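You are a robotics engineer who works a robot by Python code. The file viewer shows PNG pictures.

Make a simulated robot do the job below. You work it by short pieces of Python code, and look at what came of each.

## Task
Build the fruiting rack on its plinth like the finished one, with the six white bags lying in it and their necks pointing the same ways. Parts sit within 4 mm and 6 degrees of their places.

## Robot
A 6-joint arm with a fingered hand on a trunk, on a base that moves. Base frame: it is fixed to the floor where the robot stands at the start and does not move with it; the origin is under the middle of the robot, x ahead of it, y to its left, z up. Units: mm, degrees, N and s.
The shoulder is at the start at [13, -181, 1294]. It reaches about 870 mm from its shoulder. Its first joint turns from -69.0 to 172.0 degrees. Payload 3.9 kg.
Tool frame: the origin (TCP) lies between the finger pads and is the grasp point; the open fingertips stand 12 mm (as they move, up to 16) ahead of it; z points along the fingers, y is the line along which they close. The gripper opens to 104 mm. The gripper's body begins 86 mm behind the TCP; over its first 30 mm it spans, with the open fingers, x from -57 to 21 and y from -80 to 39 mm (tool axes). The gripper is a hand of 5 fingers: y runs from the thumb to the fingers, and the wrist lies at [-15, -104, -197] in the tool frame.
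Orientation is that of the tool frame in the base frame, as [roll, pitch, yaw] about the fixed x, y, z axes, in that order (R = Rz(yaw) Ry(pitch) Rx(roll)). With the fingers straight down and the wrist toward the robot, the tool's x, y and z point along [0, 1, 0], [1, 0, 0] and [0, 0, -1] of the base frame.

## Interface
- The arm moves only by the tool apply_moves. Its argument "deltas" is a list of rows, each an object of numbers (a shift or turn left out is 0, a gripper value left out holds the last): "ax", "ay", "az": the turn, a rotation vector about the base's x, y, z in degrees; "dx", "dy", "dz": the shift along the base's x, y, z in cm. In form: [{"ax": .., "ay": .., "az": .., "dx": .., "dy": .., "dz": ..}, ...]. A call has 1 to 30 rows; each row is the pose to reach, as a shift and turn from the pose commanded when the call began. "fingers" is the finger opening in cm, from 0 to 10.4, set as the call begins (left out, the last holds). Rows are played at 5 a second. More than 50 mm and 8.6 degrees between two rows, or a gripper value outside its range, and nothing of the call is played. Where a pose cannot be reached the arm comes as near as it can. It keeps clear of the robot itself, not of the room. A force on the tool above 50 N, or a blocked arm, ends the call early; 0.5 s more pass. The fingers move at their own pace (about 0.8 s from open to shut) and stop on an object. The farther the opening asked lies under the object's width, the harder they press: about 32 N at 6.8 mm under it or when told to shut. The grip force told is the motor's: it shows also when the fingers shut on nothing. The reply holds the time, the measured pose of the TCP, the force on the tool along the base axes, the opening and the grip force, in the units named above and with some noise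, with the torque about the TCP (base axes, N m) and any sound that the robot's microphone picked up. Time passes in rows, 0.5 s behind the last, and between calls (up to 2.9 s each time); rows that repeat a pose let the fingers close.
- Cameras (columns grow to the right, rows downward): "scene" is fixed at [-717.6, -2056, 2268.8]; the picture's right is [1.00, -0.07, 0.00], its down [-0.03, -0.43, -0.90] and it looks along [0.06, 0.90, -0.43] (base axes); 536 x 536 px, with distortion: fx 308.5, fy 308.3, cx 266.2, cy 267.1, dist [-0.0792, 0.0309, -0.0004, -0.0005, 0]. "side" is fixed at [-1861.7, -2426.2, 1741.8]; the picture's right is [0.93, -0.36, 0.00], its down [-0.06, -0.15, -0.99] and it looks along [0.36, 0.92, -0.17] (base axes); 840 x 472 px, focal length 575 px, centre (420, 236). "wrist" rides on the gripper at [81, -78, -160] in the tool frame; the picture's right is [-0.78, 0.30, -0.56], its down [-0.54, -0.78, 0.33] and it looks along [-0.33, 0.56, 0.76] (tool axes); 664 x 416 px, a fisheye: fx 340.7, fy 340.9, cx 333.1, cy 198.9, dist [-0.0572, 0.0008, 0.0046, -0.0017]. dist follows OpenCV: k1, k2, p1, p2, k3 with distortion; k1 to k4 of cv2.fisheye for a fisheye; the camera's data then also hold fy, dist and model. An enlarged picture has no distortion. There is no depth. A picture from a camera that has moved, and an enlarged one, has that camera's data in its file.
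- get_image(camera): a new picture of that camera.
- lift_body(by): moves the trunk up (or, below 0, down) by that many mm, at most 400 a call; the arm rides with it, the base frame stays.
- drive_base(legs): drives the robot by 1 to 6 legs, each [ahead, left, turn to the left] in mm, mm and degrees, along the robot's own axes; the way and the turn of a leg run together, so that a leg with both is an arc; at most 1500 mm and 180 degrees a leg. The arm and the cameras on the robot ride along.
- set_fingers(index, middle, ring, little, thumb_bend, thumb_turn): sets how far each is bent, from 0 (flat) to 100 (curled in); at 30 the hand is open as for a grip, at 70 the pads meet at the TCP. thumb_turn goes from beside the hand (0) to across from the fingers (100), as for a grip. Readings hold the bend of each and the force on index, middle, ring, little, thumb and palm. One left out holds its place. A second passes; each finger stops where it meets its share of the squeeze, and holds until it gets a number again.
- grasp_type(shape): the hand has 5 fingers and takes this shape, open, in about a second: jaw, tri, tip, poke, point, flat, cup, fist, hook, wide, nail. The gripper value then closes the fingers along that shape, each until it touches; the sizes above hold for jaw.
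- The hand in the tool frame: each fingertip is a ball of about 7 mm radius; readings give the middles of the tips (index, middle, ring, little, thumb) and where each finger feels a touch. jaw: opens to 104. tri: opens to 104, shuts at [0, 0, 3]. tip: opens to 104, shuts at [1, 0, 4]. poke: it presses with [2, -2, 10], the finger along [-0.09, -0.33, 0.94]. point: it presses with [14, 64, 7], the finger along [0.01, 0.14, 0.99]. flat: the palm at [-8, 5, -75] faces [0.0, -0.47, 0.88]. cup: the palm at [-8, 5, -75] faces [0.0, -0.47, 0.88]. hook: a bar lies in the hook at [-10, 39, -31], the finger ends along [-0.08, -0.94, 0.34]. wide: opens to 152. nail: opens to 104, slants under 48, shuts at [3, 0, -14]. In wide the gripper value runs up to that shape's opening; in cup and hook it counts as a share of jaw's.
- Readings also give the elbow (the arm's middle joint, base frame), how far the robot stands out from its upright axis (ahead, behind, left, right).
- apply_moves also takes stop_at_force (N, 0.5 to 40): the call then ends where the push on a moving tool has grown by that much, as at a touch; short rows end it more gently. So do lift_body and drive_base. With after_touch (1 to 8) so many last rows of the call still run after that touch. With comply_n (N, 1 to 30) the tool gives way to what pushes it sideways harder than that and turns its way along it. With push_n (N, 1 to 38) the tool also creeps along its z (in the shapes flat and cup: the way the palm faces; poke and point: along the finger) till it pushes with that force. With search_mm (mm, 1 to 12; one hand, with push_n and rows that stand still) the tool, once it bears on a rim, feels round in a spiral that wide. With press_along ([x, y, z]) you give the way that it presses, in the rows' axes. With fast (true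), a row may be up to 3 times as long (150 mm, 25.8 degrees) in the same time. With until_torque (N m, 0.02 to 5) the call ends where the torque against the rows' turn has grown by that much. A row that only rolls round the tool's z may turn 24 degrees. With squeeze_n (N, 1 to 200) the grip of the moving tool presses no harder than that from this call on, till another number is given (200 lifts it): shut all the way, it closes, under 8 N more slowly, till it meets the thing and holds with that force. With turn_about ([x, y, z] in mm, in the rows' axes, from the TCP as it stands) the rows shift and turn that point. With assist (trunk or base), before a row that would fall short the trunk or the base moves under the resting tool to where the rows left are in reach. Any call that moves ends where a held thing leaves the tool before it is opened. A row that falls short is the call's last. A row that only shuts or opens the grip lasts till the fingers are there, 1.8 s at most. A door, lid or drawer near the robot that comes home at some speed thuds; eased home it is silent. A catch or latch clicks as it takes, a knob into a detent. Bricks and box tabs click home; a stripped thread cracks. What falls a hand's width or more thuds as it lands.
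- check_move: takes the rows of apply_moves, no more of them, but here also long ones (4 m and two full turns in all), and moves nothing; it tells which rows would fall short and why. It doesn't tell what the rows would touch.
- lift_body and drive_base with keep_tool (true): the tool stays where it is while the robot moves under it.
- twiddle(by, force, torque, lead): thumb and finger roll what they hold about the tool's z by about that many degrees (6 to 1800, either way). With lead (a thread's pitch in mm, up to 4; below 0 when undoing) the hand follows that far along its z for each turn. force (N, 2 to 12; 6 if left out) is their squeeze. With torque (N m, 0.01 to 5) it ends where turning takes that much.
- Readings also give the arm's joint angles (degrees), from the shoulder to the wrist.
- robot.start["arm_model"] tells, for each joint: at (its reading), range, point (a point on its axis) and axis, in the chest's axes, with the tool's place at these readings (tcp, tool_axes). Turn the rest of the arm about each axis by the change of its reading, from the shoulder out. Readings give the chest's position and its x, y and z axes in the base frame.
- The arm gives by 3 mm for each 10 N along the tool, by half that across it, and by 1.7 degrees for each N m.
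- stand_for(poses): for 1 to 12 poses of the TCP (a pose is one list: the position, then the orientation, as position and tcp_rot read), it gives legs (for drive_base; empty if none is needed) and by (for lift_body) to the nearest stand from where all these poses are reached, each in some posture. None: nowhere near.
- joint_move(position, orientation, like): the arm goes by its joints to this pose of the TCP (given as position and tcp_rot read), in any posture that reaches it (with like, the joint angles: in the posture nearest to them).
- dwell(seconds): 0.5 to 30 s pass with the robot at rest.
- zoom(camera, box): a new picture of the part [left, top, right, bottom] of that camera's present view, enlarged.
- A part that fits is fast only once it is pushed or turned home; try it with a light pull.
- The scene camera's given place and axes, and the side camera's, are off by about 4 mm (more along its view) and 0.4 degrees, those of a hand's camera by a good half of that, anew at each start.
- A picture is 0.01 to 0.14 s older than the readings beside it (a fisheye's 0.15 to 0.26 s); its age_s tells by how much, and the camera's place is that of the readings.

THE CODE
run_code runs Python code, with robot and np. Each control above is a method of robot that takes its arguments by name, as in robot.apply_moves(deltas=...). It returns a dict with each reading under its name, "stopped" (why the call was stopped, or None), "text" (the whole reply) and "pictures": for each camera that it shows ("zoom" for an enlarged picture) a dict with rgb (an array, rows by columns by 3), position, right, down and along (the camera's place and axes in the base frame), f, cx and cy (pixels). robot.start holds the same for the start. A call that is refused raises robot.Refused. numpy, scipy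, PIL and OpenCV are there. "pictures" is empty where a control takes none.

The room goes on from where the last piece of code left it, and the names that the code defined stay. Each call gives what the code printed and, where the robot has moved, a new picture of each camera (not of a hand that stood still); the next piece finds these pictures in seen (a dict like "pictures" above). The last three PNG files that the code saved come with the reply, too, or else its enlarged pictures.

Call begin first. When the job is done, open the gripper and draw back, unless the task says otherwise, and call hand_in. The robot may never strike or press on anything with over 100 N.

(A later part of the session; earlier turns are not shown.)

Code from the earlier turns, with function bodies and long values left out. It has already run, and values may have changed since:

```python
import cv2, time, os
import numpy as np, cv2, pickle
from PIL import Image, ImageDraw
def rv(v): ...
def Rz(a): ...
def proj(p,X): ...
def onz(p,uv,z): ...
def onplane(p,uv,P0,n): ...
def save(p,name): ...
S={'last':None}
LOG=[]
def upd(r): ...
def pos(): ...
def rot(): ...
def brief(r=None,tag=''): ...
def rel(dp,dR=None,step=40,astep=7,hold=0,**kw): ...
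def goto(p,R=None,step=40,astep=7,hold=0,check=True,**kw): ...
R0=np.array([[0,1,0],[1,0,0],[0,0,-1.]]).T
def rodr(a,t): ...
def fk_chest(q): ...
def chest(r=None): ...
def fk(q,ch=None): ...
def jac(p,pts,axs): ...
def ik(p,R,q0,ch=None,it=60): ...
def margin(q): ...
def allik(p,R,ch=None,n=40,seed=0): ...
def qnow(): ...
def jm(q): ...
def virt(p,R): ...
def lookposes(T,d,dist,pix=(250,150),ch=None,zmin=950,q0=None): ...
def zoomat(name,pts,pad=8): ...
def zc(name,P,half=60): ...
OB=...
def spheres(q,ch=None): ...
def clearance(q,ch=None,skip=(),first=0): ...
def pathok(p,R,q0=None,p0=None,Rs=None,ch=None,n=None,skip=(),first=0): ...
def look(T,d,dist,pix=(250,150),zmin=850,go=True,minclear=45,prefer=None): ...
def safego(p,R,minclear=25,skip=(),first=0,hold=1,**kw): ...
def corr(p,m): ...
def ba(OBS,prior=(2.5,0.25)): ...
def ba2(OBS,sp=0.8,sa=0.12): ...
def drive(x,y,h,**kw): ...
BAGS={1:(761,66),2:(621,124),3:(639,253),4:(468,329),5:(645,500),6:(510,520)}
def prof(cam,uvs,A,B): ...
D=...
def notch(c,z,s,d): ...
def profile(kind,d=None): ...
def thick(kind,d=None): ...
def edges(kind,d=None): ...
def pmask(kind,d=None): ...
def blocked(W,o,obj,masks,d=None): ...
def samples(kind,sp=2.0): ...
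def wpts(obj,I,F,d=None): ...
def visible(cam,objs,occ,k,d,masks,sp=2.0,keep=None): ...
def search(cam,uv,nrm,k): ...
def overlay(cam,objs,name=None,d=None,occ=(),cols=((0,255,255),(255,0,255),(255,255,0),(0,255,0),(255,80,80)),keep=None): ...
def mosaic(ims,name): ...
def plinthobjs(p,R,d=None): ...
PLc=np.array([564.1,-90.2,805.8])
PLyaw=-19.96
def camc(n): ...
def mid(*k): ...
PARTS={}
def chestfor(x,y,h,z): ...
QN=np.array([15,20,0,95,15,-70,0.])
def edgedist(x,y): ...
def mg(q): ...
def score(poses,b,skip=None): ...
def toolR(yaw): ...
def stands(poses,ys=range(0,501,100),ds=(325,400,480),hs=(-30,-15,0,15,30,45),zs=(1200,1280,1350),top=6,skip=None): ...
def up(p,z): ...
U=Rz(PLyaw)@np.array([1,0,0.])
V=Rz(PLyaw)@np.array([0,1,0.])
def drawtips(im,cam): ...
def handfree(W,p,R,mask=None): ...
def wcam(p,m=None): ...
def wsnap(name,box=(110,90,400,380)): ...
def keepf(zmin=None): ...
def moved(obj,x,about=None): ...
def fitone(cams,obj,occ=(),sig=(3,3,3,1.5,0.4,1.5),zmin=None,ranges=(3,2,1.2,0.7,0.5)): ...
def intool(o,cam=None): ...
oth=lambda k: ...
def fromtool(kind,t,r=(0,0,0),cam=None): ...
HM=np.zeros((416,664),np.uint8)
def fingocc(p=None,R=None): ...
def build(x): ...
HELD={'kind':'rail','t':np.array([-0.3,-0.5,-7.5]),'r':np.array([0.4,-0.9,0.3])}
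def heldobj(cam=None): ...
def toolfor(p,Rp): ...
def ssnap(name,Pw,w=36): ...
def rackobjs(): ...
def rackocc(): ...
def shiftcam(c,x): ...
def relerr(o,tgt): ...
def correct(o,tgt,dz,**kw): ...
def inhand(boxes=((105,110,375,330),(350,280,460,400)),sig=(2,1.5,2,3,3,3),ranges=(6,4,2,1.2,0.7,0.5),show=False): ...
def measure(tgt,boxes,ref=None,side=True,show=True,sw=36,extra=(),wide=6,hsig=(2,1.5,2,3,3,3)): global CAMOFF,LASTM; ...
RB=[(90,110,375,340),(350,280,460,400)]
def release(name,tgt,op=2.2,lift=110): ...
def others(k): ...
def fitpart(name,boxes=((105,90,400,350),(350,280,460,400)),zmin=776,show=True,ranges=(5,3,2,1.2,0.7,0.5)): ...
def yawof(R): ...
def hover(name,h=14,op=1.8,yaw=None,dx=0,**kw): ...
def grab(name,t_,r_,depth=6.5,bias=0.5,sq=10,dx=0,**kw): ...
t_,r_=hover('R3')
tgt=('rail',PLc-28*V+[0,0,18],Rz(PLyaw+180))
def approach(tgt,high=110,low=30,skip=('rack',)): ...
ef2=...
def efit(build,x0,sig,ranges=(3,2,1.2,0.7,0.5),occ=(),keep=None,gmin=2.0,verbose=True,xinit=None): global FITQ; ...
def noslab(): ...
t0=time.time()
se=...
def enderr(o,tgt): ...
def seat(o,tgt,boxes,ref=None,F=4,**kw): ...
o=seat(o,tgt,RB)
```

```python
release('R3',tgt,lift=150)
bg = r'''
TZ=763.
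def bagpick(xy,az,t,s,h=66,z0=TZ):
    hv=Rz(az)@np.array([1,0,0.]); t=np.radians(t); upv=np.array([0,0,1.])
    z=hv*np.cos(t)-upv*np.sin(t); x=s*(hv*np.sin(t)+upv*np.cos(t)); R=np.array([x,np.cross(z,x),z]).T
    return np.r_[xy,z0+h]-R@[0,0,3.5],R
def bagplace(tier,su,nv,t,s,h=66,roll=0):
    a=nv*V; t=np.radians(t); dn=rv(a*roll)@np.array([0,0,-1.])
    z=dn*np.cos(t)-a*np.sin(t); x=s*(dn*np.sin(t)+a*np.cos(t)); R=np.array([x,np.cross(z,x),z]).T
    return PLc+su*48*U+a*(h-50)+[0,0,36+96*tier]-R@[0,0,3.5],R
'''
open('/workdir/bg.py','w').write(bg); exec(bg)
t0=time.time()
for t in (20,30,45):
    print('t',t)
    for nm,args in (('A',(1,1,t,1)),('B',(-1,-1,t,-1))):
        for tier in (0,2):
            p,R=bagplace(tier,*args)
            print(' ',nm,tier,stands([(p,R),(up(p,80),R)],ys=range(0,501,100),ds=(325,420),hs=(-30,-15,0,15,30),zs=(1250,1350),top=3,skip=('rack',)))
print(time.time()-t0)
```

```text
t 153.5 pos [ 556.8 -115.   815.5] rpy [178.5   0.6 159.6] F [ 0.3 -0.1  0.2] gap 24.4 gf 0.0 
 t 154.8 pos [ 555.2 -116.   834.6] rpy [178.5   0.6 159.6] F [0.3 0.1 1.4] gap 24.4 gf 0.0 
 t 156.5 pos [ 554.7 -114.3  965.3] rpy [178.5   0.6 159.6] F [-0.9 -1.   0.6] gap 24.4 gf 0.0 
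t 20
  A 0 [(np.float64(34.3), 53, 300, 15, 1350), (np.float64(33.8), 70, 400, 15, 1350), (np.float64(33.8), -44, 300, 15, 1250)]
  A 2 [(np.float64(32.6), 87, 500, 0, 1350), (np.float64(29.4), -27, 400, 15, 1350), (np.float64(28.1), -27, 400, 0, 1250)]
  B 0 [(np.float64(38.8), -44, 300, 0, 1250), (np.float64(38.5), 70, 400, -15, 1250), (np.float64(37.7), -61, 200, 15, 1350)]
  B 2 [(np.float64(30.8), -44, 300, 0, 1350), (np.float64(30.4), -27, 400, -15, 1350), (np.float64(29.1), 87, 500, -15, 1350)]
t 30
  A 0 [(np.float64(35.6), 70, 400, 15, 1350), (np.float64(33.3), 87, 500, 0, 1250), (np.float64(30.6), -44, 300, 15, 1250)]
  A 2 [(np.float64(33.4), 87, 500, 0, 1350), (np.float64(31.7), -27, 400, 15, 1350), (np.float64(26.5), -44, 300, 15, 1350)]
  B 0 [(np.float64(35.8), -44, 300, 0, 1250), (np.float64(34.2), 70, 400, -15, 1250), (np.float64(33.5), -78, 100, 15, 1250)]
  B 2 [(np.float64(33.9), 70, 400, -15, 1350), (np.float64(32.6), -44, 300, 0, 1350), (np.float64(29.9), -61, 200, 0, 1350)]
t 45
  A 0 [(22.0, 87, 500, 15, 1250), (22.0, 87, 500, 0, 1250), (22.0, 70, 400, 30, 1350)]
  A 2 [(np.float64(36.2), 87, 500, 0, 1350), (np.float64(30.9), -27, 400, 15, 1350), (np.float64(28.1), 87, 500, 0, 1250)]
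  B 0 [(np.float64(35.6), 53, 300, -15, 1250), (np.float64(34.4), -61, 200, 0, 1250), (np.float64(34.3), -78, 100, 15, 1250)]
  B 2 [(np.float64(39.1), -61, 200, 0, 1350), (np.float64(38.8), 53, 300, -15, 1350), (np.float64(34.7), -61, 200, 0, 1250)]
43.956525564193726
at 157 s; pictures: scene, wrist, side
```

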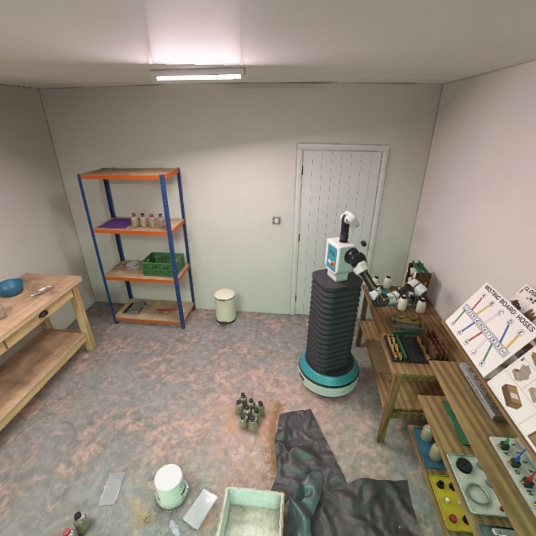

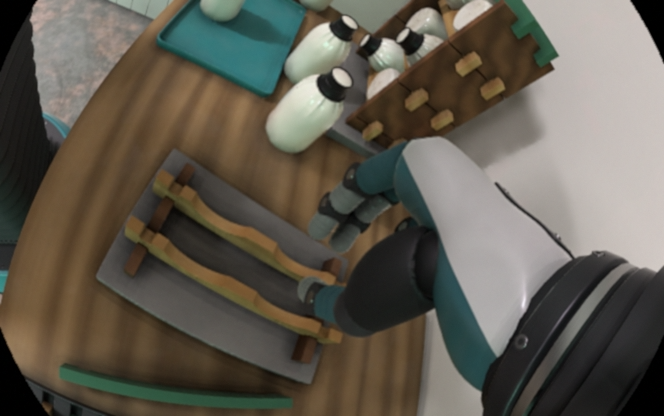

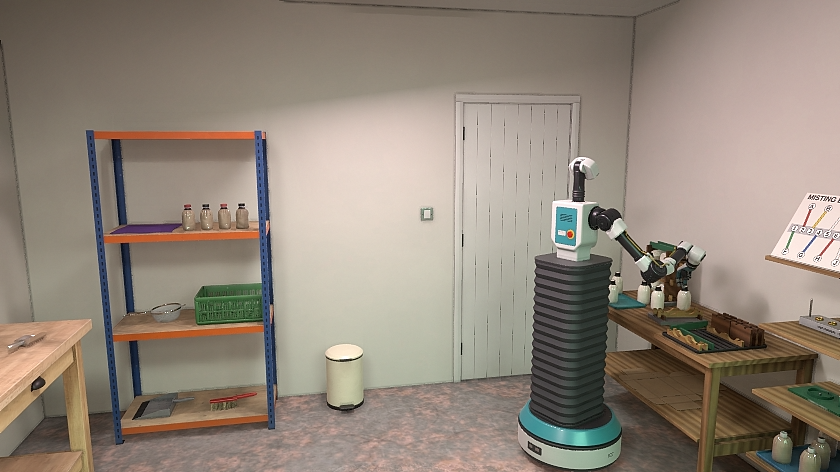

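```python
bg2 = r'''
HANDS=[([0,-54,2],9),([9,54,3],9),([-9,54,3],9),([0,58,-22],18),([0,56,-50],20),([0,-54,-25],13),([0,-52,-60],18),([-32,22,-55],22),([-15,25,-95],38),([-15,-30,-115],42),([-15,-70,-160],48),([-15,-104,-197],55),([81,-78,-160],28),([45,-85,-175],28)]
NH=len(HANDS)
def handclear(p,R,skip=()):
    C=p+np.array([c for c,r in HANDS])@R.T; Rr=np.array([r for c,r in HANDS]); return _clr(C,Rr,skip,0)
def _clr(C,Rr,skip,first):
    best=(1e9,None,None)
    for n,(c,yaw,h) in OB.items():
        if n in skip: continue
        if n.startswith('bag'):
            dz=C[:,2]-TZ; rr=np.hypot(*(C-c)[:,:2].T)
            d=np.minimum(np.hypot(np.maximum(rr-37,0),np.maximum(dz-100,0)),np.hypot(np.maximum(rr-20,0),np.maximum(dz-141,0)))-Rr
        else:
            L=np.abs((C-c)@RZC.setdefault(yaw,Rz(yaw) if yaw not in RZC else None))-h; d=np.linalg.norm(np.maximum(L,0),axis=1)+np.minimum(L.max(1),0)-Rr
        i=d.argmin()
        if d[i]<best[0]: best=(round(float(d[i]),0),n,int(i)+first)
    return best
RZC={}
def clearance(q,ch=None,skip=(),first=0):
    C,Rr=spheres(q,ch); return _clr(C[first:],Rr[first:],skip,first)
def score(poses,b,skip=None):
    ch=chestfor(*b); w=1e9; q=QN
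    for p,R in poses:
        if np.linalg.norm(p+R@[-15,-104,-197]-ch[0]-ch[1]@[40,-175,0])>690: return -1
    for p,R in poses:
        q,ok,sv=ik(p,R,q,ch,it=25)
        if not ok or q[5]>-10: return -1
        w=min(w,mg(q),sv*110)
        if skip is not None: w=min(w,clearance(q,ch,skip,first=NH)[0]/1.5)
    return w
'''
open('/workdir/bg2.py','w').write(bg2); exec(bg2)
OB['table']=([520,-55,381],-9.7,[300,640,382]); OB['teal']=([515,330,768],-9.7,[90,140,8])
OB['model']=([792,260,940],-9.7,[66,124,175]); OB['mneck']=([716,275,945],-9.7,[16,70,115]); OB['mplinth']=([792,260,773],-9.7,[86,131,11])
for b in BAGS:
    for s in (1,-1):
        for t in (30,):
            row_=[]
            for az in range(-120,151,15):
                p,R=bagpick(BAGS[b],az,t,s)
                c=min(handclear(p-R[:,2]*k,R,skip=('bag%d'%b,)) for k in(0,40,80)); row_.append('%d:%d'%(az,c[0]))
            print(b,s,t,' '.join(row_))
```

```text
1 1 30 -120:-81 -105:-96 -90:-107 -75:-115 -60:-87 -45:-63 -30:-43 -15:-42 0:-48 15:-32 30:4 45:18 60:17 75:13 90:14 105:30 120:-1 135:-41 150:-95
1 -1 30 -120:-109 -105:-95 -90:-102 -75:-78 -60:-57 -45:-45 -30:-28 -15:-18 0:-16 15:-11 30:-11 45:-11 60:26 75:16 90:-38 105:-89 120:-126 135:-148 150:-152
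2 1 30 -120:-110 -105:-102 -90:-67 -75:-39 -60:-24 -45:-4 -30:-23 -15:-15 0:31 15:38 30:28 45:22 60:20 75:16 90:15 105:11 120:-3 135:-23 150:-37
2 -1 30 -120:-48 -105:-34 -90:-31 -75:-28 -60:-13 -45:-4 -30:8 -15:17 0:14 15:-11 30:-11 45:-11 60:-11 75:-11 90:-11 105:1 120:-27 135:-28 150:-56
3 1 30 -120:-82 -105:-48 -90:-20 -75:-17 -60:-33 -45:-14 -30:-33 -15:-31 0:-45 15:-33 30:-5 45:-20 60:-36 75:-38 90:-42 105:-39 120:-53 135:-73 150:-93
3 -1 30 -120:-44 -105:-28 -90:-15 -75:-8 -60:-21 -45:-28 -30:-7 -15:-5 0:7 15:13 30:-1 45:-25 60:-30 75:-25 90:-31 105:-47 120:-84 135:-114 150:-114
4 1 30 -120:-16 -105:-34 -90:-32 -75:-43 -60:-26 -45:23 -30:36 -15:36 0:35 15:33 30:33 45:33 60:33 75:33 90:33 105:33 120:18 135:-14 150:-33
4 -1 30 -120:-28 -105:-1 -90:0 -75:19 -60:35 -45:36 -30:36 -15:36 0:36 15:36 30:36 45:37 60:37 75:31 90:2 105:-28 120:-25 135:-70 150:-68
5 1 30 -120:40 -105:31 -90:22 -75:12 -60:-1 -45:-16 -30:-33 -15:-38 0:-42 15:-39 30:-23 45:6 60:-16 75:-34 90:0 105:-35 120:-43 135:-80 150:-108
5 -1 30 -120:43 -105:37 -90:31 -75:18 -60:-2 -45:-27 -30:-28 -15:-25 0:-30 15:-24 30:-28 45:1 60:-25 75:-51 90:-78 105:-113 120:-76 135:-25 150:-25
6 1 30 -120:20 -105:32 -90:38 -75:44 -60:39 -45:37 -30:36 -15:36 0:35 15:33 30:33 45:18 60:-16 75:-21 90:-32 105:-43 120:-26 135:-16 150:-33
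6 -1 30 -120:14 -105:23 -90:33 -75:41 -60:46 -45:45 -30:45 -15:45 0:45 15:37 30:-5 45:-28 60:-28 75:-1 90:-4 105:-20 120:-33 135:-27 150:-28
at 157 s; pictures: none, as the robot has not moved
```

```python
t0=time.time()
for b,s,azs in ((2,-1,(-30,-15,0)),(2,1,(15,45)),(1,1,(30,60,90))):
    for az in azs:
        p,R=bagpick(BAGS[b],az,30,s)
        print(b,s,az,stands([(p,R),(p-R[:,2]*90,R),(up(p,150),R)],ys=range(100,701,100),ds=(325,420,520),hs=(-45,-30,-15,0,15,30),zs=(1150,1250,1350),top=3,skip=('bag%d'%b,)))
print(time.time()-t0)
```

```text
2 -1 -30 [(np.float64(34.5), -145, 300, 30, 1150), (np.float64(33.9), -128, 400, 15, 1150), (np.float64(29.2), -10, 500, 0, 1150)]
2 -1 -15 [(np.float64(34.6), -162, 200, 30, 1150), (np.float64(29.4), -10, 500, 0, 1150), (np.float64(29.3), -128, 400, 15, 1150)]
2 -1 0 [(np.float64(30.0), 87, 500, -15, 1250), (30.0, 87, 500, -15, 1150), (30.0, -27, 400, 0, 1150)]
2 1 15 [(np.float64(31.3), 7, 600, 0, 1150), (np.float64(30.8), -111, 500, 15, 1150), (np.float64(29.4), 121, 700, -15, 1150)]
2 1 45 [(18.7, 121, 700, -15, 1150), (18.7, 104, 600, -15, 1250), (18.7, 104, 600, -15, 1150)]
1 1 30 []
1 1 60 [(10.7, 87, 500, 15, 1150), (10.7, 70, 400, 15, 1150), (10.7, 53, 300, 15, 1250)]
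1 1 90 [(10.0, 35, 200, 30, 1150), (10.0, 35, 200, 15, 1150), (10.0, 18, 100, 30, 1250)]
34.103933334350586
at 157 s; pictures: none, as the robot has not moved
```

```python
dv = r'''
def base(): return np.array(S['last']['robot x, y, heading'],float)
def extra_spheres():
    if HELD.get('kind') is None: return np.zeros((0,3)),np.zeros(0)
    k=HELD['kind']
    if k=='bag':
        b0,a=HELD['b0'],HELD['a']; return np.array([b0+a*h for h in(25,55,80,122)]),np.array([40,38,38,22.])
    if k=='panel': return np.array([[x,0,z] for x in(-50,0,50) for z in(15,70)],float),np.full(6,18.)
    return np.array([[x,0,10] for x in(-110,-75,-40,0,40,75,110)],float),np.full(7,18.)
def spheres(q,ch=None):
    p,R,pts,ax=fk(q,ch); C=[p+R@np.array(c) for c,r in HANDS]; Rr=[r for c,r in HANDS]
    for a,b,r,n in ((1,2,55,5),(2,3,60,2),(3,4,45,5),(4,5,55,2)):
        for s in np.linspace(0,1,n): C.append(pts[a]+(pts[b]-pts[a])*s); Rr.append(r)
    ec,er=extra_spheres()
    for c,r in zip(ec,er): C.append(p+R@c); Rr.append(r)
    return np.array(C),np.array(Rr,float)
def drive(x,y,h,minclear=25,skip=(),**kw):
    b=base(); c,C=chest(); q=qnow(); best=None
    def at(bb):
        Rr=Rz(bb[2]-b[2]); return np.r_[bb[:2],0]+Rr@(c-np.r_[b[:2],0]),Rr@C
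    for order in ('turn first','move first'):
        m=np.array([b[0],b[1],h]) if order=='turn first' else np.array([x,y,b[2]]); e=np.array([x,y,h])
        cl=min(clearance(q,at(a0+(a1-a0)*s),skip) for a0,a1 in((b,m),(m,e)) for s in np.linspace(0,1,15))
        if best is None or cl[0]>best[0][0]: best=(cl,order)
    print('drive',best); assert best[0][0]>=minclear and edgedist(x,y)>312
    t=h-b[2]; dw=np.array([x-b[0],y-b[1],0.])
    if best[1]=='turn first': d=Rz(-h)@dw; legs=[[0,0,t],[d[0],d[1],0]]
    else: d=Rz(-b[2])@dw; legs=[[d[0],d[1],0],[0,0,t]]
    legs=[[float(v) for v in l] for l in legs if abs(l[2])>0.8 or np.hypot(l[0],l[1])>5]
    if not legs: return
    r=upd(robot.drive_base(legs=legs,**kw)); brief(r); print('base',r['robot x, y, heading']); return r
def trunk(z,**kw):
    r=upd(robot.lift_body(by=float(z-chest()[0][2]),**kw)); brief(r); print('chest',r['chest position'],r['trunk travel left (down, up)']); return r
def neutral(z=1050,x=520,y=-380,**kw):
    b=base(); return safego(np.r_[b[:2],0]+Rz(b[2])@[x,y,z],Rz(b[2])@R0,**kw)
'''
open('/workdir/dv.py','w').write(dv); exec(dv)
HELD['kind']=None
neutral(1060,fingers=9.4)
drive(78,450,-15)
trunk(1250)
p,R=bagpick(BAGS[2],-5,30,-1)
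for k,z in ((130,70),(100,0),(0,0)):
    print(ik(p-R[:,2]*k+[0,0,z],R,qnow()))
print(pathok(p-R[:,2]*130+[0,0,70],R))
```

```text
path True [ 22.21  33.03   0.   104.74  31.87 -87.6    8.05] 27 0.3 (143.0, 'rack', 0)
 t 158.6 pos [ 614.7 -137.1 1059.6] rpy [-180.    -0.2  104.5] F [ 0.1 -0.1 -0.5] gap 93.8 gf 0.0 
drive ((172.0, 'panels', 2), 'turn first')
 t 163.0 pos [ 481.2  -51.8 1061.1] rpy [-180.    -0.1   74.6] F [-0.5  1.  -0.5] gap 93.8 gf 0.0 
base [80.6, 448.9, -15.1]
 t 164.7 pos [480.6 -52.  966.5] rpy [-179.9   -0.2   74.6] F [-0.2 -0.2  0.9] gap 93.8 gf 0.1 
chest [60.0, 451.8, 1251.8] [-354.0, 103.0]
(array([   2.51,   34.25,    0.  ,  124.85,   71.88,  -59.72, -101.  ]), np.True_, np.float64(0.26497504293969276))
(array([   4.36,   23.2 ,    0.  ,  110.13,   70.54,  -61.1 , -117.36]), np.True_, np.float64(0.327008396209857))
(array([  20.19,   13.16,    0.  ,   83.59,   68.06,  -62.79, -131.9 ]), np.True_, np.float64(0.32909048345153946))
(True, array([   2.51,   34.25,    0.  ,  124.85,   71.88,  -59.72, -101.  ]), np.float64(17.81378819310173), np.float64(0.25468323697494305), (90.0, 'bag2', 1))
at 165 s; pictures: scene, wrist, side
```

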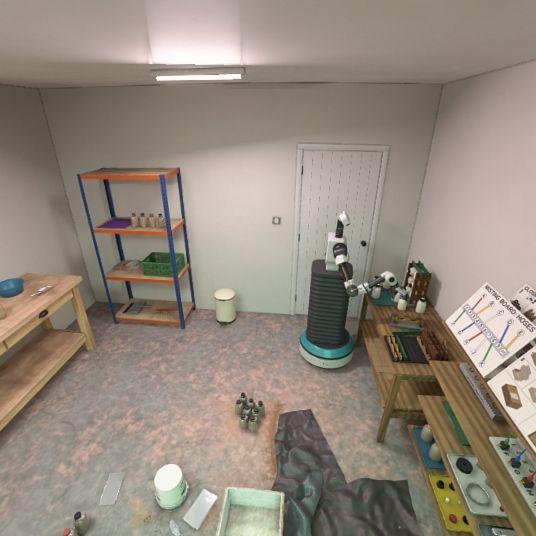

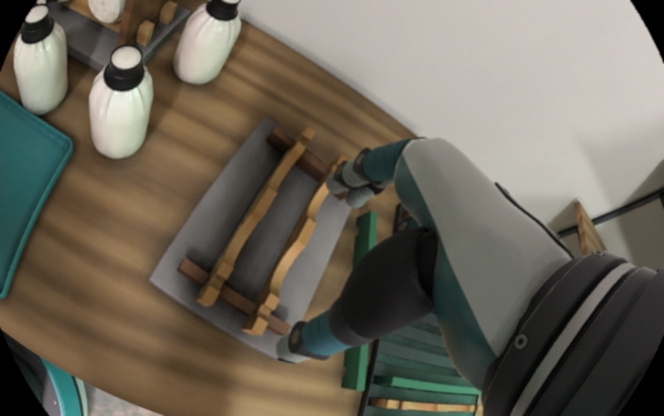

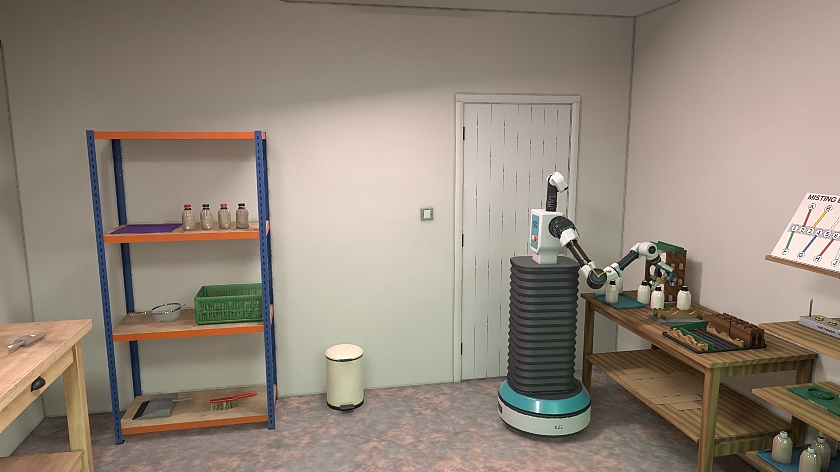

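```python
safego(p-R[:,2]*130+[0,0,70],R,fingers=10.0,astep=6)
safego(p-R[:,2]*85,R,step=20,hold=2,minclear=12)
v=virt(pos(),rot()); uv=proj(v,np.array([np.r_[BAGS[2],z] for z in(763,830,902)])); print(uv)
a=wsnap('k1',(170,110,420,340))
s_=ssnap('k2',np.r_[690,90,830],42)
save(a,'o1.png'); save(s_,'o2.png'); print(S['last']['fingertips'])
```

```text
path True [   2.51   34.25    0.    124.85   71.88  -59.72 -101.  ] 18 0.25 (90.0, 'bag2', 1)
 t 168.9 pos [507.  132.8 963.8] rpy [-179.5   60.4  175.6] F [-0.6  0.2 -0.2] gap 95.8 gf 0.1 
path True [   6.94   20.97    0.    106.33   69.76  -62.16 -119.48] 25 0.3 (45.0, 'bag2', 2)
 t 170.5 pos [544.1 133.4 874.2] rpy [-179.8   59.8  175.3] F [0.3 0.5 0.6] gap 95.8 gf 0.0 
[[194.85 255.62]
 [266.19 284.41]
 [352.97 313.67]]
[[8.3, 56.0, 4.8], [-8.2, 57.5, 3.5], [-24.8, -6.8, -55.9], [-36.0, -8.2, -62.3], [-0.8, -58.4, 2.2]]
at 170 s; pictures: scene, wrist, side, o1.png, o2.png
```

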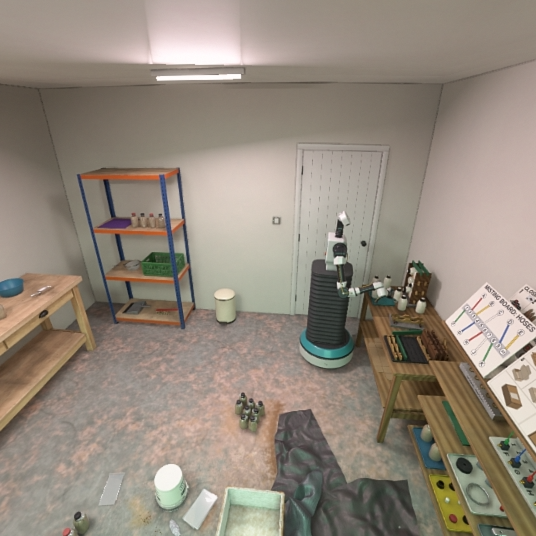

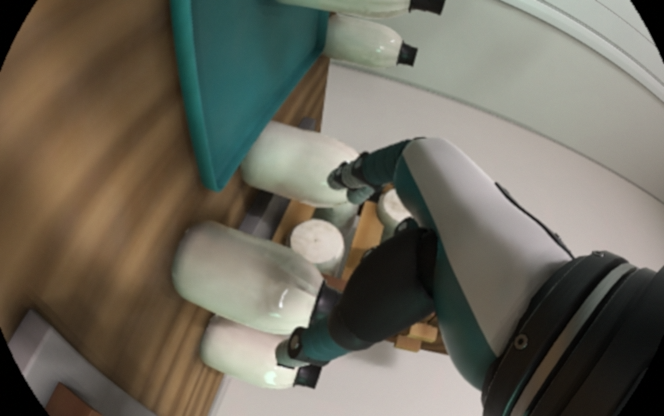

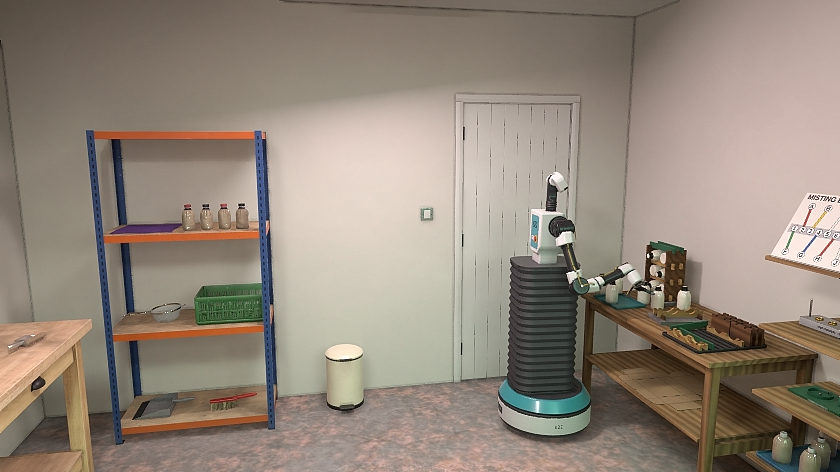

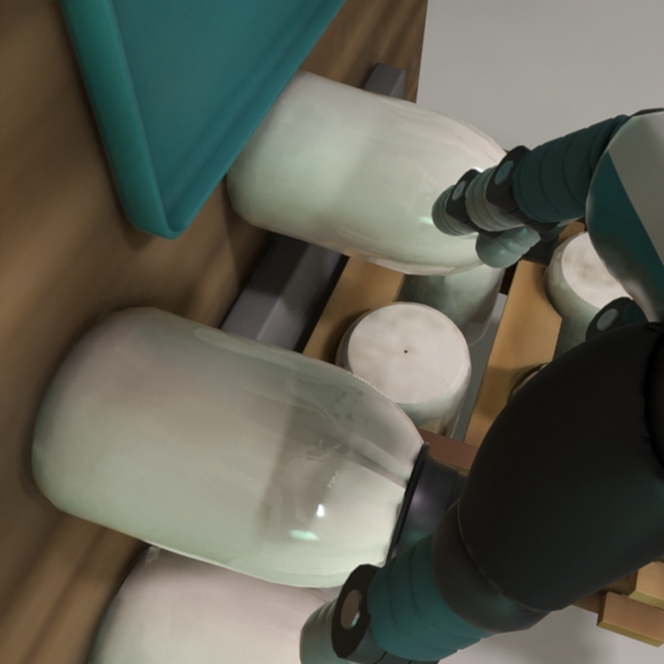

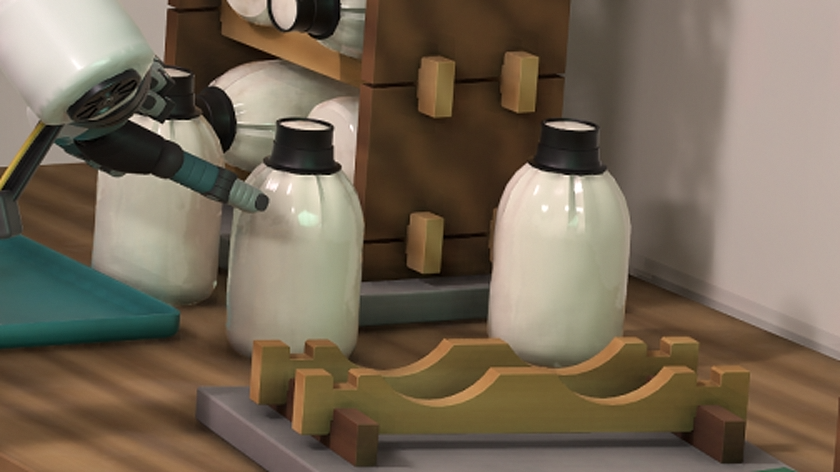

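```python
c0=np.r_[BAGS[1],830.]; d=c0-s_['position']; d[2]=0; d/=np.linalg.norm(d); e=np.cross([0,0,1],d)
for l,r_ in [((542,126),(598,127)),((539,150),(599,151)),((529,163),(607,167)),((515,178),(616,183)),((503,198),(626,201)),((495,225),(631,228)),((492,265),(629,267)),((489,305),(626,307)),((488,335),(623,335))]:
    w=onplane(s_,[l,r_],c0,d); print(round(abs((w[0]-w[1])@e)/2,1),round(w[:,2].mean()-TZ,1),round((w.mean(0)-c0)@e,1))
bm = r'''
BAGP=np.array([(0,31),(4,35),(12,36),(80,36),(88,35),(100,31.5),(110,26),(117,19.5),(119,20),(122,17),(127,15.6),(139.5,15.3)])
BD=dict(L=139.5,r1=15.2,r2=12.9,hf=118.,rf=20.2,R=35.8)
def bagpts(b,cam,bd=None):
    """b=('bag',bottom centre,R with z along the axis) -> contour points, tangents, kind"""
    bd=bd or BD; o=(cam['position']-b[1])@b[2]; W=[];T=[];K=[]
    ph=np.arctan2(o[1],o[0]); rho=np.hypot(o[0],o[1])
    def circ(r,h,n,k):
        for a in np.linspace(0,2*np.pi,n,endpoint=False)+ph: W.append([r*np.cos(a),r*np.sin(a),h]); T.append([-np.sin(a),np.cos(a),0]); K.append(k)
    circ(bd['r1'],bd['L'],48,0); circ(bd['r2'],bd['L'],40,1); circ(bd['rf'],bd['hf'],48,2); circ(31,0,60,5)
    def limb(r,hs,k):
        for s in(-1,1):
            a=ph+s*np.arccos(min(1,r/max(rho,1e-3)))
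            for h in hs: W.append([r*np.cos(a),r*np.sin(a),h]); T.append([0,0,1]); K.append(k)
    limb(bd['R'],np.arange(12,80,2.5),3); limb(bd['r1']+0.2,np.arange(127,138,1.5),4)
    return np.array(W)@b[2].T+b[1],np.array(T,float)@b[2].T,np.array(K)
def bagvis(b,cam,occ,keep,bd=None):
    W,T,K=bagpts(b,cam,bd); uv=proj(cam,W); h,w=cam['rgb'].shape[:2]; o=np.array(cam['position'])
    ok=(uv[:,0]>6)&(uv[:,0]<w-7)&(uv[:,1]>6)&(uv[:,1]<h-7)
    if keep is not None: ok&=keep(b,W,cam)
    masks={}
    for ob in [b[:3]+(-1.0,)]+list(occ)+list(cam.get('occ',[])):
        if ok.any(): ok[ok]&=~blocked(W[ok],o,ob,masks,None)
    if ((o-b[1])@b[2][:,2])<(bd or BD)['L']+5: ok&=K!=1
    if ((o-b[1])@b[2][:,2])>0: ok&=K!=5
    return ok
def bagfit(cams,b0,sig=(3,3,1,0.5,0.5),occ=(),ranges=(6,4,2.5,1.5,1),keep='auto',free=(),show=None):
    keep=keepf() if keep=='auto' else keep
    sig=np.r_[sig,[1.]*len(free)]; x=np.zeros(len(sig))
    def mk(x):
        Rn=b0[2]@rv([x[3],x[4],0]); c=b0[1]+b0[2]@(x[:3]+[0,0,66]); bd=dict(BD)
        for k,v in zip(free,x[5:]): bd[k]+=v
        return ('bag',c-Rn[:,2]*66,Rn),bd
    for rg in ranges:
      for rep in range(2):
        b,bd=mk(x); M=[]
        for cam in cams:
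            ok=bagvis(b,cam,occ,keep,bd); W,T,K=bagpts(b,cam,bd); I=np.where(ok)[0]
            if len(I)<3: continue
            uv=proj(cam,W[I]); tg=proj(cam,W[I]+T[I]*0.5)-uv; tg/=np.linalg.norm(tg,axis=1)[:,None]; nrm=np.c_[-tg[:,1],tg[:,0]]
            mmpx=np.median((W-cam['position'])@cam['along'])/cam['f']; off,g=search(cam,uv,nrm,max(2,rg/mmpx)); k=g>3
            M.append((cam,I[k],(uv+nrm*off[:,None])[k],nrm[k],np.minimum(g[k]/15,1)*np.where(np.isin(K[I[k]],(3,5)),0.4,1),mmpx))
        def res(x):
            b,bd=mk(x); return np.concatenate([((proj(c,bagpts(b,c,bd)[0][I])-m)*n).sum(1)*mp for c,I,m,n,w,mp in M])
        w0=np.concatenate([m[4] for m in M]); e=res(x); J=np.stack([(res(x+np.eye(len(x))[i]*sig[i]*0.02)-e)/0.02 for i in range(len(x))],1); dz=np.zeros(len(x))
        for it in range(10):
            w=w0/(1+((e+J@dz)/max(0.5,rg/3))**2)/0.8**2; H=J.T@(J*w[:,None])+np.eye(len(x)); dz=-np.linalg.solve(H,J.T@(w*e)+x/sig)
        x=x+dz*sig; e=e+J@dz
    b,bd=mk(x); print('  bagfit n',len(e),'med %.2f'%np.median(np.abs(e)),'x',x,'sd',np.sqrt(np.diag(np.linalg.inv(H)))*sig)
    if show:
        ims=[]
        for cam in cams:
            im=cam['rgb'].copy(); W=bagpts(b,cam,bd)[0][bagvis(b,cam,occ,keep,bd)]
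            for u in (proj(cam,W) if len(W) else []): cv2.circle(im,(int(round(u[0]*8)),int(round(u[1]*8))),9,(255,0,255),-1,cv2.LINE_AA,3)
            ims.append(im)
        mosaic(ims[:2],show)
    return b
HPO=np.array([(272,345),(290,322),(325,315),(340,285),(360,255),(385,232),(385,215),(345,205),(326,178),(345,158),(403,138),(420,133),(448,136),(664,280),(664,416),(478,416),(455,385),(440,355),(433,330),(429,312),(410,322),(382,338),(330,362),(290,375),(272,368)])
HMO=np.zeros((416,664),np.uint8); cv2.fillPoly(HMO,[HPO.astype(np.int32)],1); HMC=HM.copy()
'''
open('/workdir/bm.py','w').write(bm); exec(bm)
HM=HMO
s_['occ']=[]
b1=bagfit([s_],('bag',np.r_[BAGS[1],TZ],np.eye(3)),sig=(2,2,0.3,.2,.2),occ=rackobjs(),free=('L','r1','r2','hf','rf','R'),show='o2.png')
b2=bagfit([a,s_],('bag',np.r_[BAGS[2],TZ],np.eye(3)),sig=(3,3,1,.3,.3),occ=rackobjs(),show='o1.png'); print(b1[1],b2[1])
```

```text
14.8 134.9 -4.9
15.9 120.5 -5.3
20.7 111.8 -5.4
26.9 102.4 -4.6
32.7 90.9 -4.8
36.1 74.6 -5.1
36.4 50.7 -5.3
36.5 26.4 -5.3
35.9 8.8 -5.4
  bagfit n 171 med 0.23 x [-1.1  -7.67 -0.58 -0.01  0.02 -2.   -2.62 -0.42 -4.43  0.51  0.38] sd [1.25 1.18 0.28 0.16 0.16 0.45 0.2  0.27 0.5  0.48 0.17]
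  bagfit n 262 med 0.32 x [ 1.51 -2.29 -3.81  0.03 -0.09] sd [0.32 0.24 0.15 0.19 0.2 ]
[759.88  58.32 762.42] [622.61 121.74 759.19]
at 170 s; pictures: o2.png, o1.png
```

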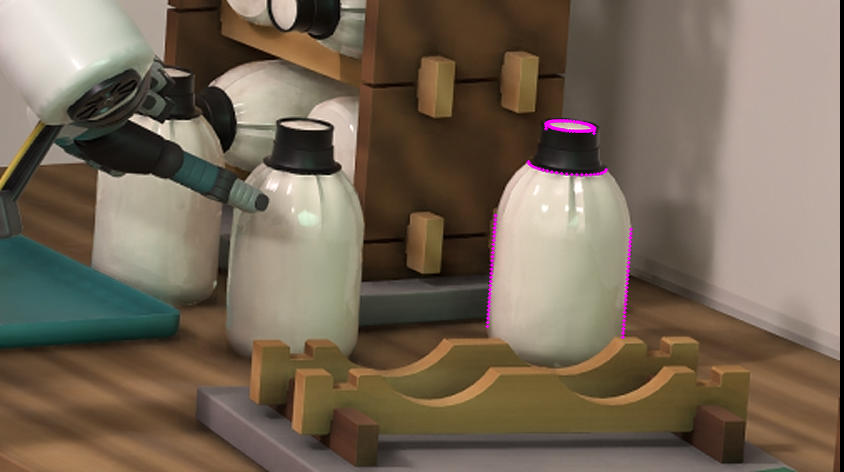

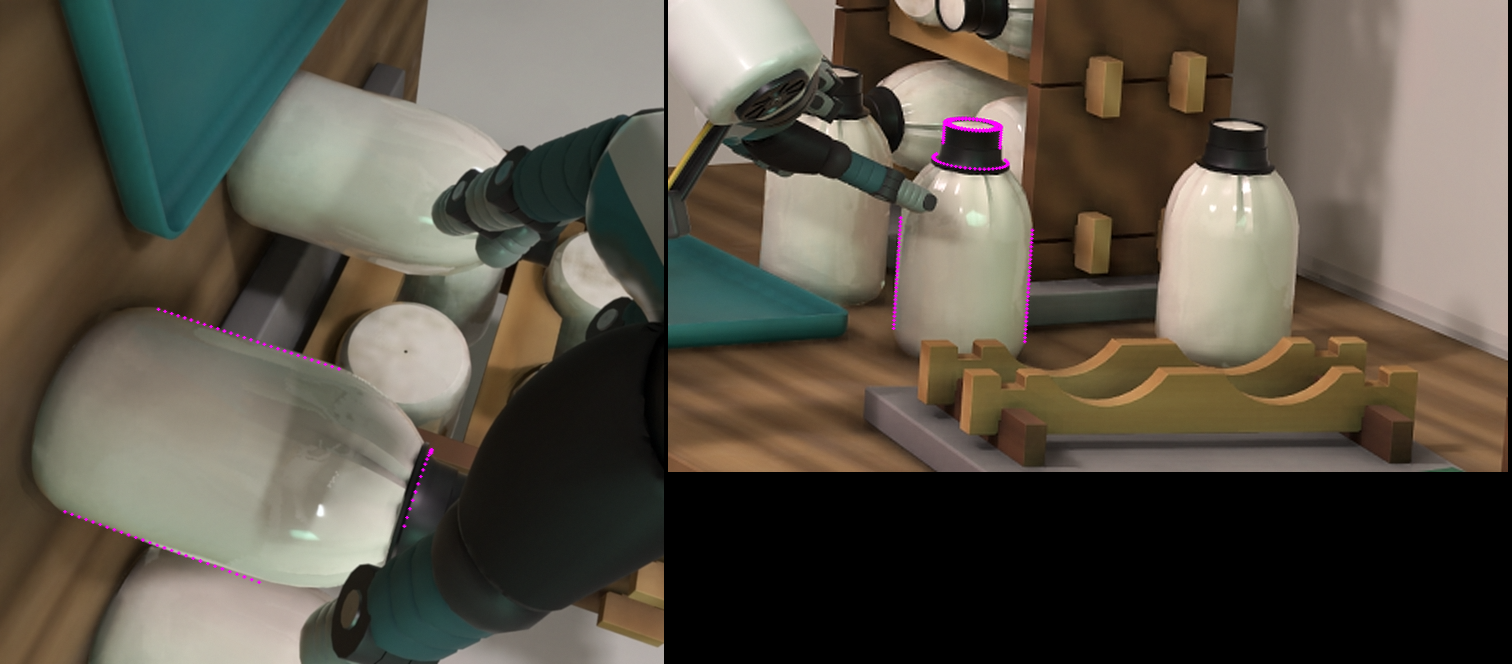

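```python
BD.update(L=136.,hf=112.5,rf=20.5,R=36.2,r1=15.0,r2=12.7)
BAGP=np.array([(0,31),(4,35),(10,36),(75,36),(91,32.7),(102,27),(110,20),(112.5,20.3),(115,17),(121,15.8),(136,15.)])
b2=bagfit([a,s_],('bag',np.r_[622.5,122,TZ],np.eye(3)),sig=(3,3,1,.3,.3),occ=rackobjs()); print(b2[1])
b2=bagfit([a],b2,sig=(2,2,.3,.1,.1),occ=rackobjs()); print(b2[1])
BAGS[1]=(760,60); OB['bag1'][0][:2]=BAGS[1]
p,R=bagpick(b2[1][:2],-5,30,-1,h=60)
safego(p-R[:,2]*45,R,step=10,skip=('bag2',),minclear=8)
r=goto(p,R,step=5,stop_at_force=3); brief(r)
a=wsnap('k1',(150,110,420,360)); s_=ssnap('k2',np.r_[622,122,830],36)
b2=bagfit([a],b2,sig=(2,2,.3,.1,.1),occ=rackobjs(),show='o1.png'); print(b2[1],rot().T@(b2[1]+[0,0,60]-pos())); save(s_,'o2.png')
```

```text
bagfit n 263 med 0.33 x [ 0.27  0.09 -1.3  -0.13  0.19] sd [0.31 0.23 0.14 0.19 0.2 ]
[622.55 121.94 761.7 ]
  bagfit n 72 med 0.28 x [ 0.64  0.05 -0.11 -0.02 -0.  ] sd [1.18 0.27 0.18 0.1  0.1 ]
[623.19 121.97 761.59]
path True [  13.55   16.53    0.     94.62   68.97  -62.95 -126.38] 40 0.34 (41.0, 'bag3', 2)
 t 171.8 pos [581.1 124.2 847.3] rpy [178.8  59.8 173.7] F [-0.1 -0.2 -0.5] gap 95.8 gf 0.1 
 t 174.3 pos [620.8 121.2 825.3] rpy [-179.3   60.3  175.9] F [ 0.   0.  -0.7] gap 95.7 gf 0.0 
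  bagfit n 14 med 0.32 x [ 0.38 -3.37  0.   -0.    0.  ] sd [1.77 0.53 0.3  0.1  0.1 ]
[623.57 118.59 761.6 ] [ 1.76 -2.35  4.42]
at 174 s; pictures: scene, wrist, side, o1.png, o2.png
```

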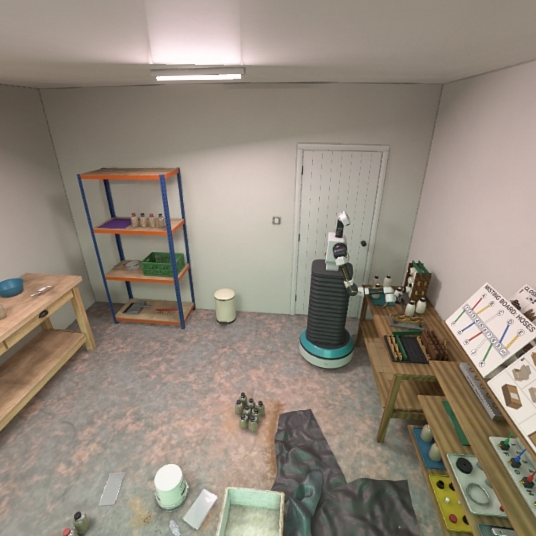

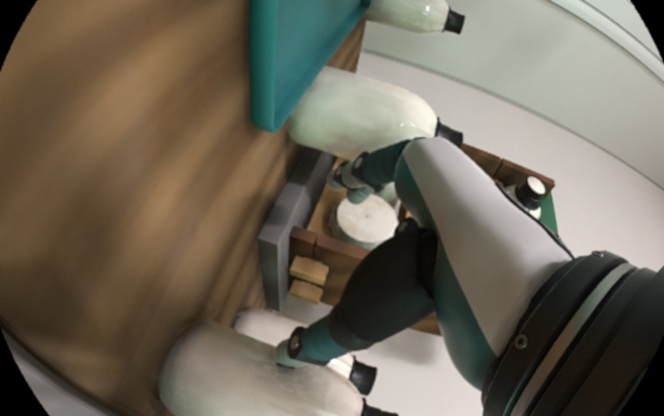

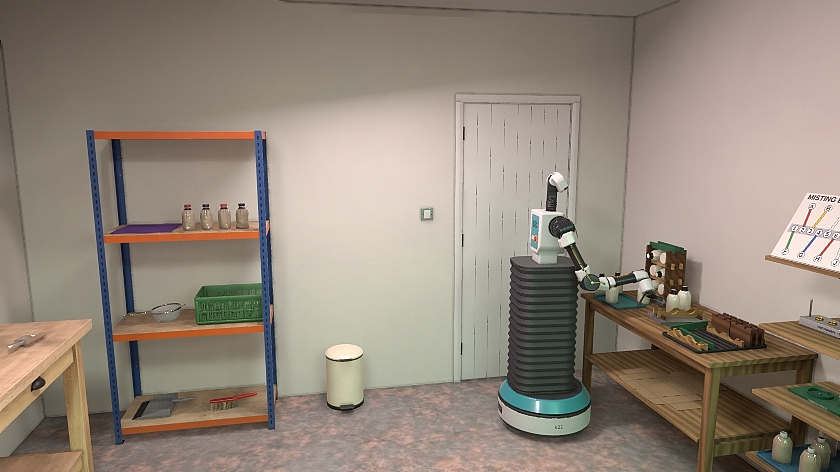

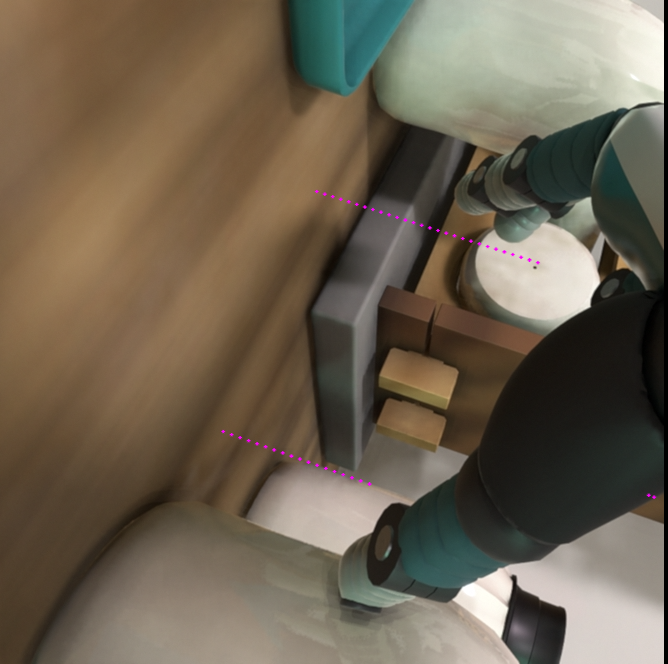

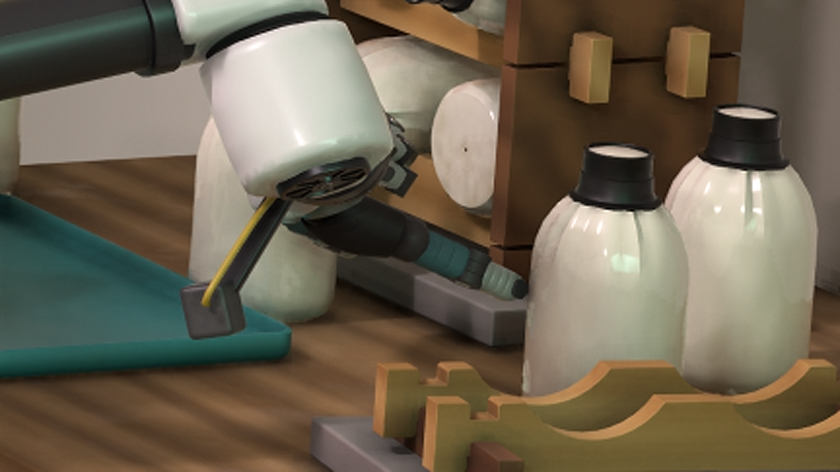

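```python
for l in LOG[-3:]: print(l['text']); print('--')
print(onz(s_,[(617,150),(745,112)],899))
sc2=robot.zoom(camera='scene',box=[385,280,435,330])
print(os.listdir('pics')[-8:])
```

```text
clock: 170.5
position: [544.1, 133.4, 874.2]
tcp_rot: [-179.8, 59.8, 175.3]
force: [0.3, 0.5, 0.6]
mean force: [-0.16, -0.2, -0.63]
torque: [0.01, 0.0, -0.01]
finger_gap: 95.8
finger_force: 0.0
shape: tri
bend: [31.0, 32.0, 95.0, 96.0, 34.0, 98.0]
finger forces: [0.1, 0.0, 0.0, 0.0, 0.0, 0.0]
fingertips: [[8.3, 56.0, 4.8], [-8.2, 57.5, 3.5], [-24.8, -6.8, -55.9], [-36.0, -8.2, -62.3], [-0.8, -58.4, 2.2]]
joint angles: [6.7, 20.0, 0.0, 107.5, 68.2, -63.0, -118.6]
elbow: [78.8, 144.6, 943.9]
joints allow a turn about the tool's z of: [90.0, -70.0]
trunk travel left (down, up): [-354.0, 103.0]
robot x, y, heading: [80.6, 448.9, -15.1]
stands out: [553.0, 319.0, 284.0, 371.0]
chest position: [58.7, 452.0, 1251.7]
chest axes: [[0.9642, -0.2635, -0.0291], [0.2637, 0.9646, 0.0026], [0.0274, -0.0102, 0.9996]]
--
clock: 171.8
position: [581.1, 124.2, 847.3]
tcp_rot: [178.8, 59.8, 173.7]
force: [-0.1, -0.2, -0.5]
torque: [0.04, 0.02, 0.02]
finger_gap: 95.8
finger_force: 0.1
shape: tri
bend: [31.0, 32.0, 95.0, 96.0, 34.0, 98.0]
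finger forces: [0.1, 0.0, 0.0, 0.0, 0.0, 0.0]
fingertips: [[8.3, 56.0, 4.8], [-8.2, 57.5, 3.5], [-24.8, -6.8, -55.9], [-36.0, -8.2, -62.3], [-0.8, -58.4, 2.2]]
joint angles: [13.5, 16.3, 0.0, 95.2, 68.4, -63.1, -125.3]
elbow: [118.7, 155.1, 946.5]
joints allow a turn about the tool's z of: [90.0, -70.0]
trunk travel left (down, up): [-354.0, 103.0]
robot x, y, heading: [80.6, 448.9, -15.1]
stands out: [592.0, 319.0, 284.0, 371.0]
chest position: [59.4, 452.8, 1252.6]
chest axes: [[0.9642, -0.2635, -0.0297], [0.2637, 0.9646, 0.0025], [0.028, -0.0102, 0.9996]]
--
clock: 174.3
position: [620.8, 121.2, 825.3]
tcp_rot: [-179.3, 60.3, 175.9]
force: [0.0, 0.0, -0.7]
torque: [0.0, 0.01, 0.0]
finger_gap: 95.7
finger_force: 0.0
shape: tri
bend: [31.0, 32.0, 95.0, 96.0, 34.0, 98.0]
finger forces: [0.0, 0.0, 0.0, 0.0, 0.0, 0.1]
fingertips: [[8.3, 56.0, 4.8], [-8.2, 57.5, 3.5], [-24.8, -6.8, -55.9], [-36.0, -8.2, -62.3], [-0.1, -58.4, 1.3]]
joint angles: [20.7, 12.6, 0.0, 82.2, 67.8, -62.6, -133.3]
elbow: [161.8, 167.6, 953.1]
joints allow a turn about the tool's z of: [100.0, -60.0]
trunk travel left (down, up): [-354.0, 103.0]
robot x, y, heading: [80.6, 448.9, -15.1]
stands out: [630.0, 319.0, 284.0, 364.0]
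chest position: [59.4, 453.0, 1252.6]
chest axes: [[0.9642, -0.2635, -0.0296], [0.2637, 0.9646, 0.0024], [0.0279, -0.0101, 0.9996]]
--
[[646.72  28.41 899.  ]
 [763.59  62.76 899.  ]]
['013_wrist.json', '043_scene.png', '000_side.png', '125_zoom.json', '141_side.json', '131_zoom.json', '031_zoom.png', '263_wrist.json']
at 174 s; pictures: 286_zoom.png
```

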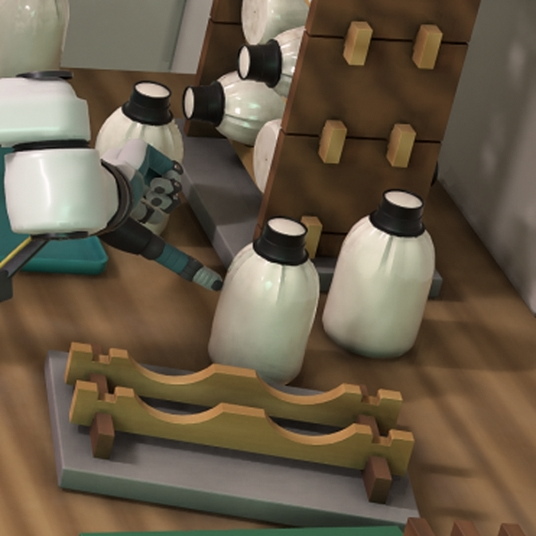

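```python
import json
fs=sorted(os.listdir('pics')); fs=[f for f in fs if f.endswith('png')][-22:]; print(fs)
ws=[f for f in fs if 'wrist' in f]
for f in ws: print(f,json.load(open('pics/'+f[:-3]+'json')).get('position'))
ims=[np.array(Image.open('pics/'+f).convert('RGB')) for f in ws[-4:]]
save(np.concatenate([np.concatenate(ims[:2],1),np.concatenate(ims[2:4],1)],0),'o1.png')
```

```text
['261_zoom.png', '262_zoom.png', '263_scene.png', '263_side.png', '263_wrist.png', '267_scene.png', '267_side.png', '267_wrist.png', '272_scene.png', '272_side.png', '272_wrist.png', '277_zoom.png', '278_zoom.png', '279_scene.png', '279_side.png', '279_wrist.png', '283_zoom.png', '284_zoom.png', '285_scene.png', '285_side.png', '285_wrist.png', '286_zoom.png']
263_wrist.png [449.2, -163.0, 972.4]
267_wrist.png [447.6, -163.3, 1122.2]
272_wrist.png [427.4, 44.6, 1126.8]
279_wrist.png [358.5, 69.1, 884.1]
285_wrist.png [434.7, 57.0, 834.2]
at 174 s; pictures: o1.png
```

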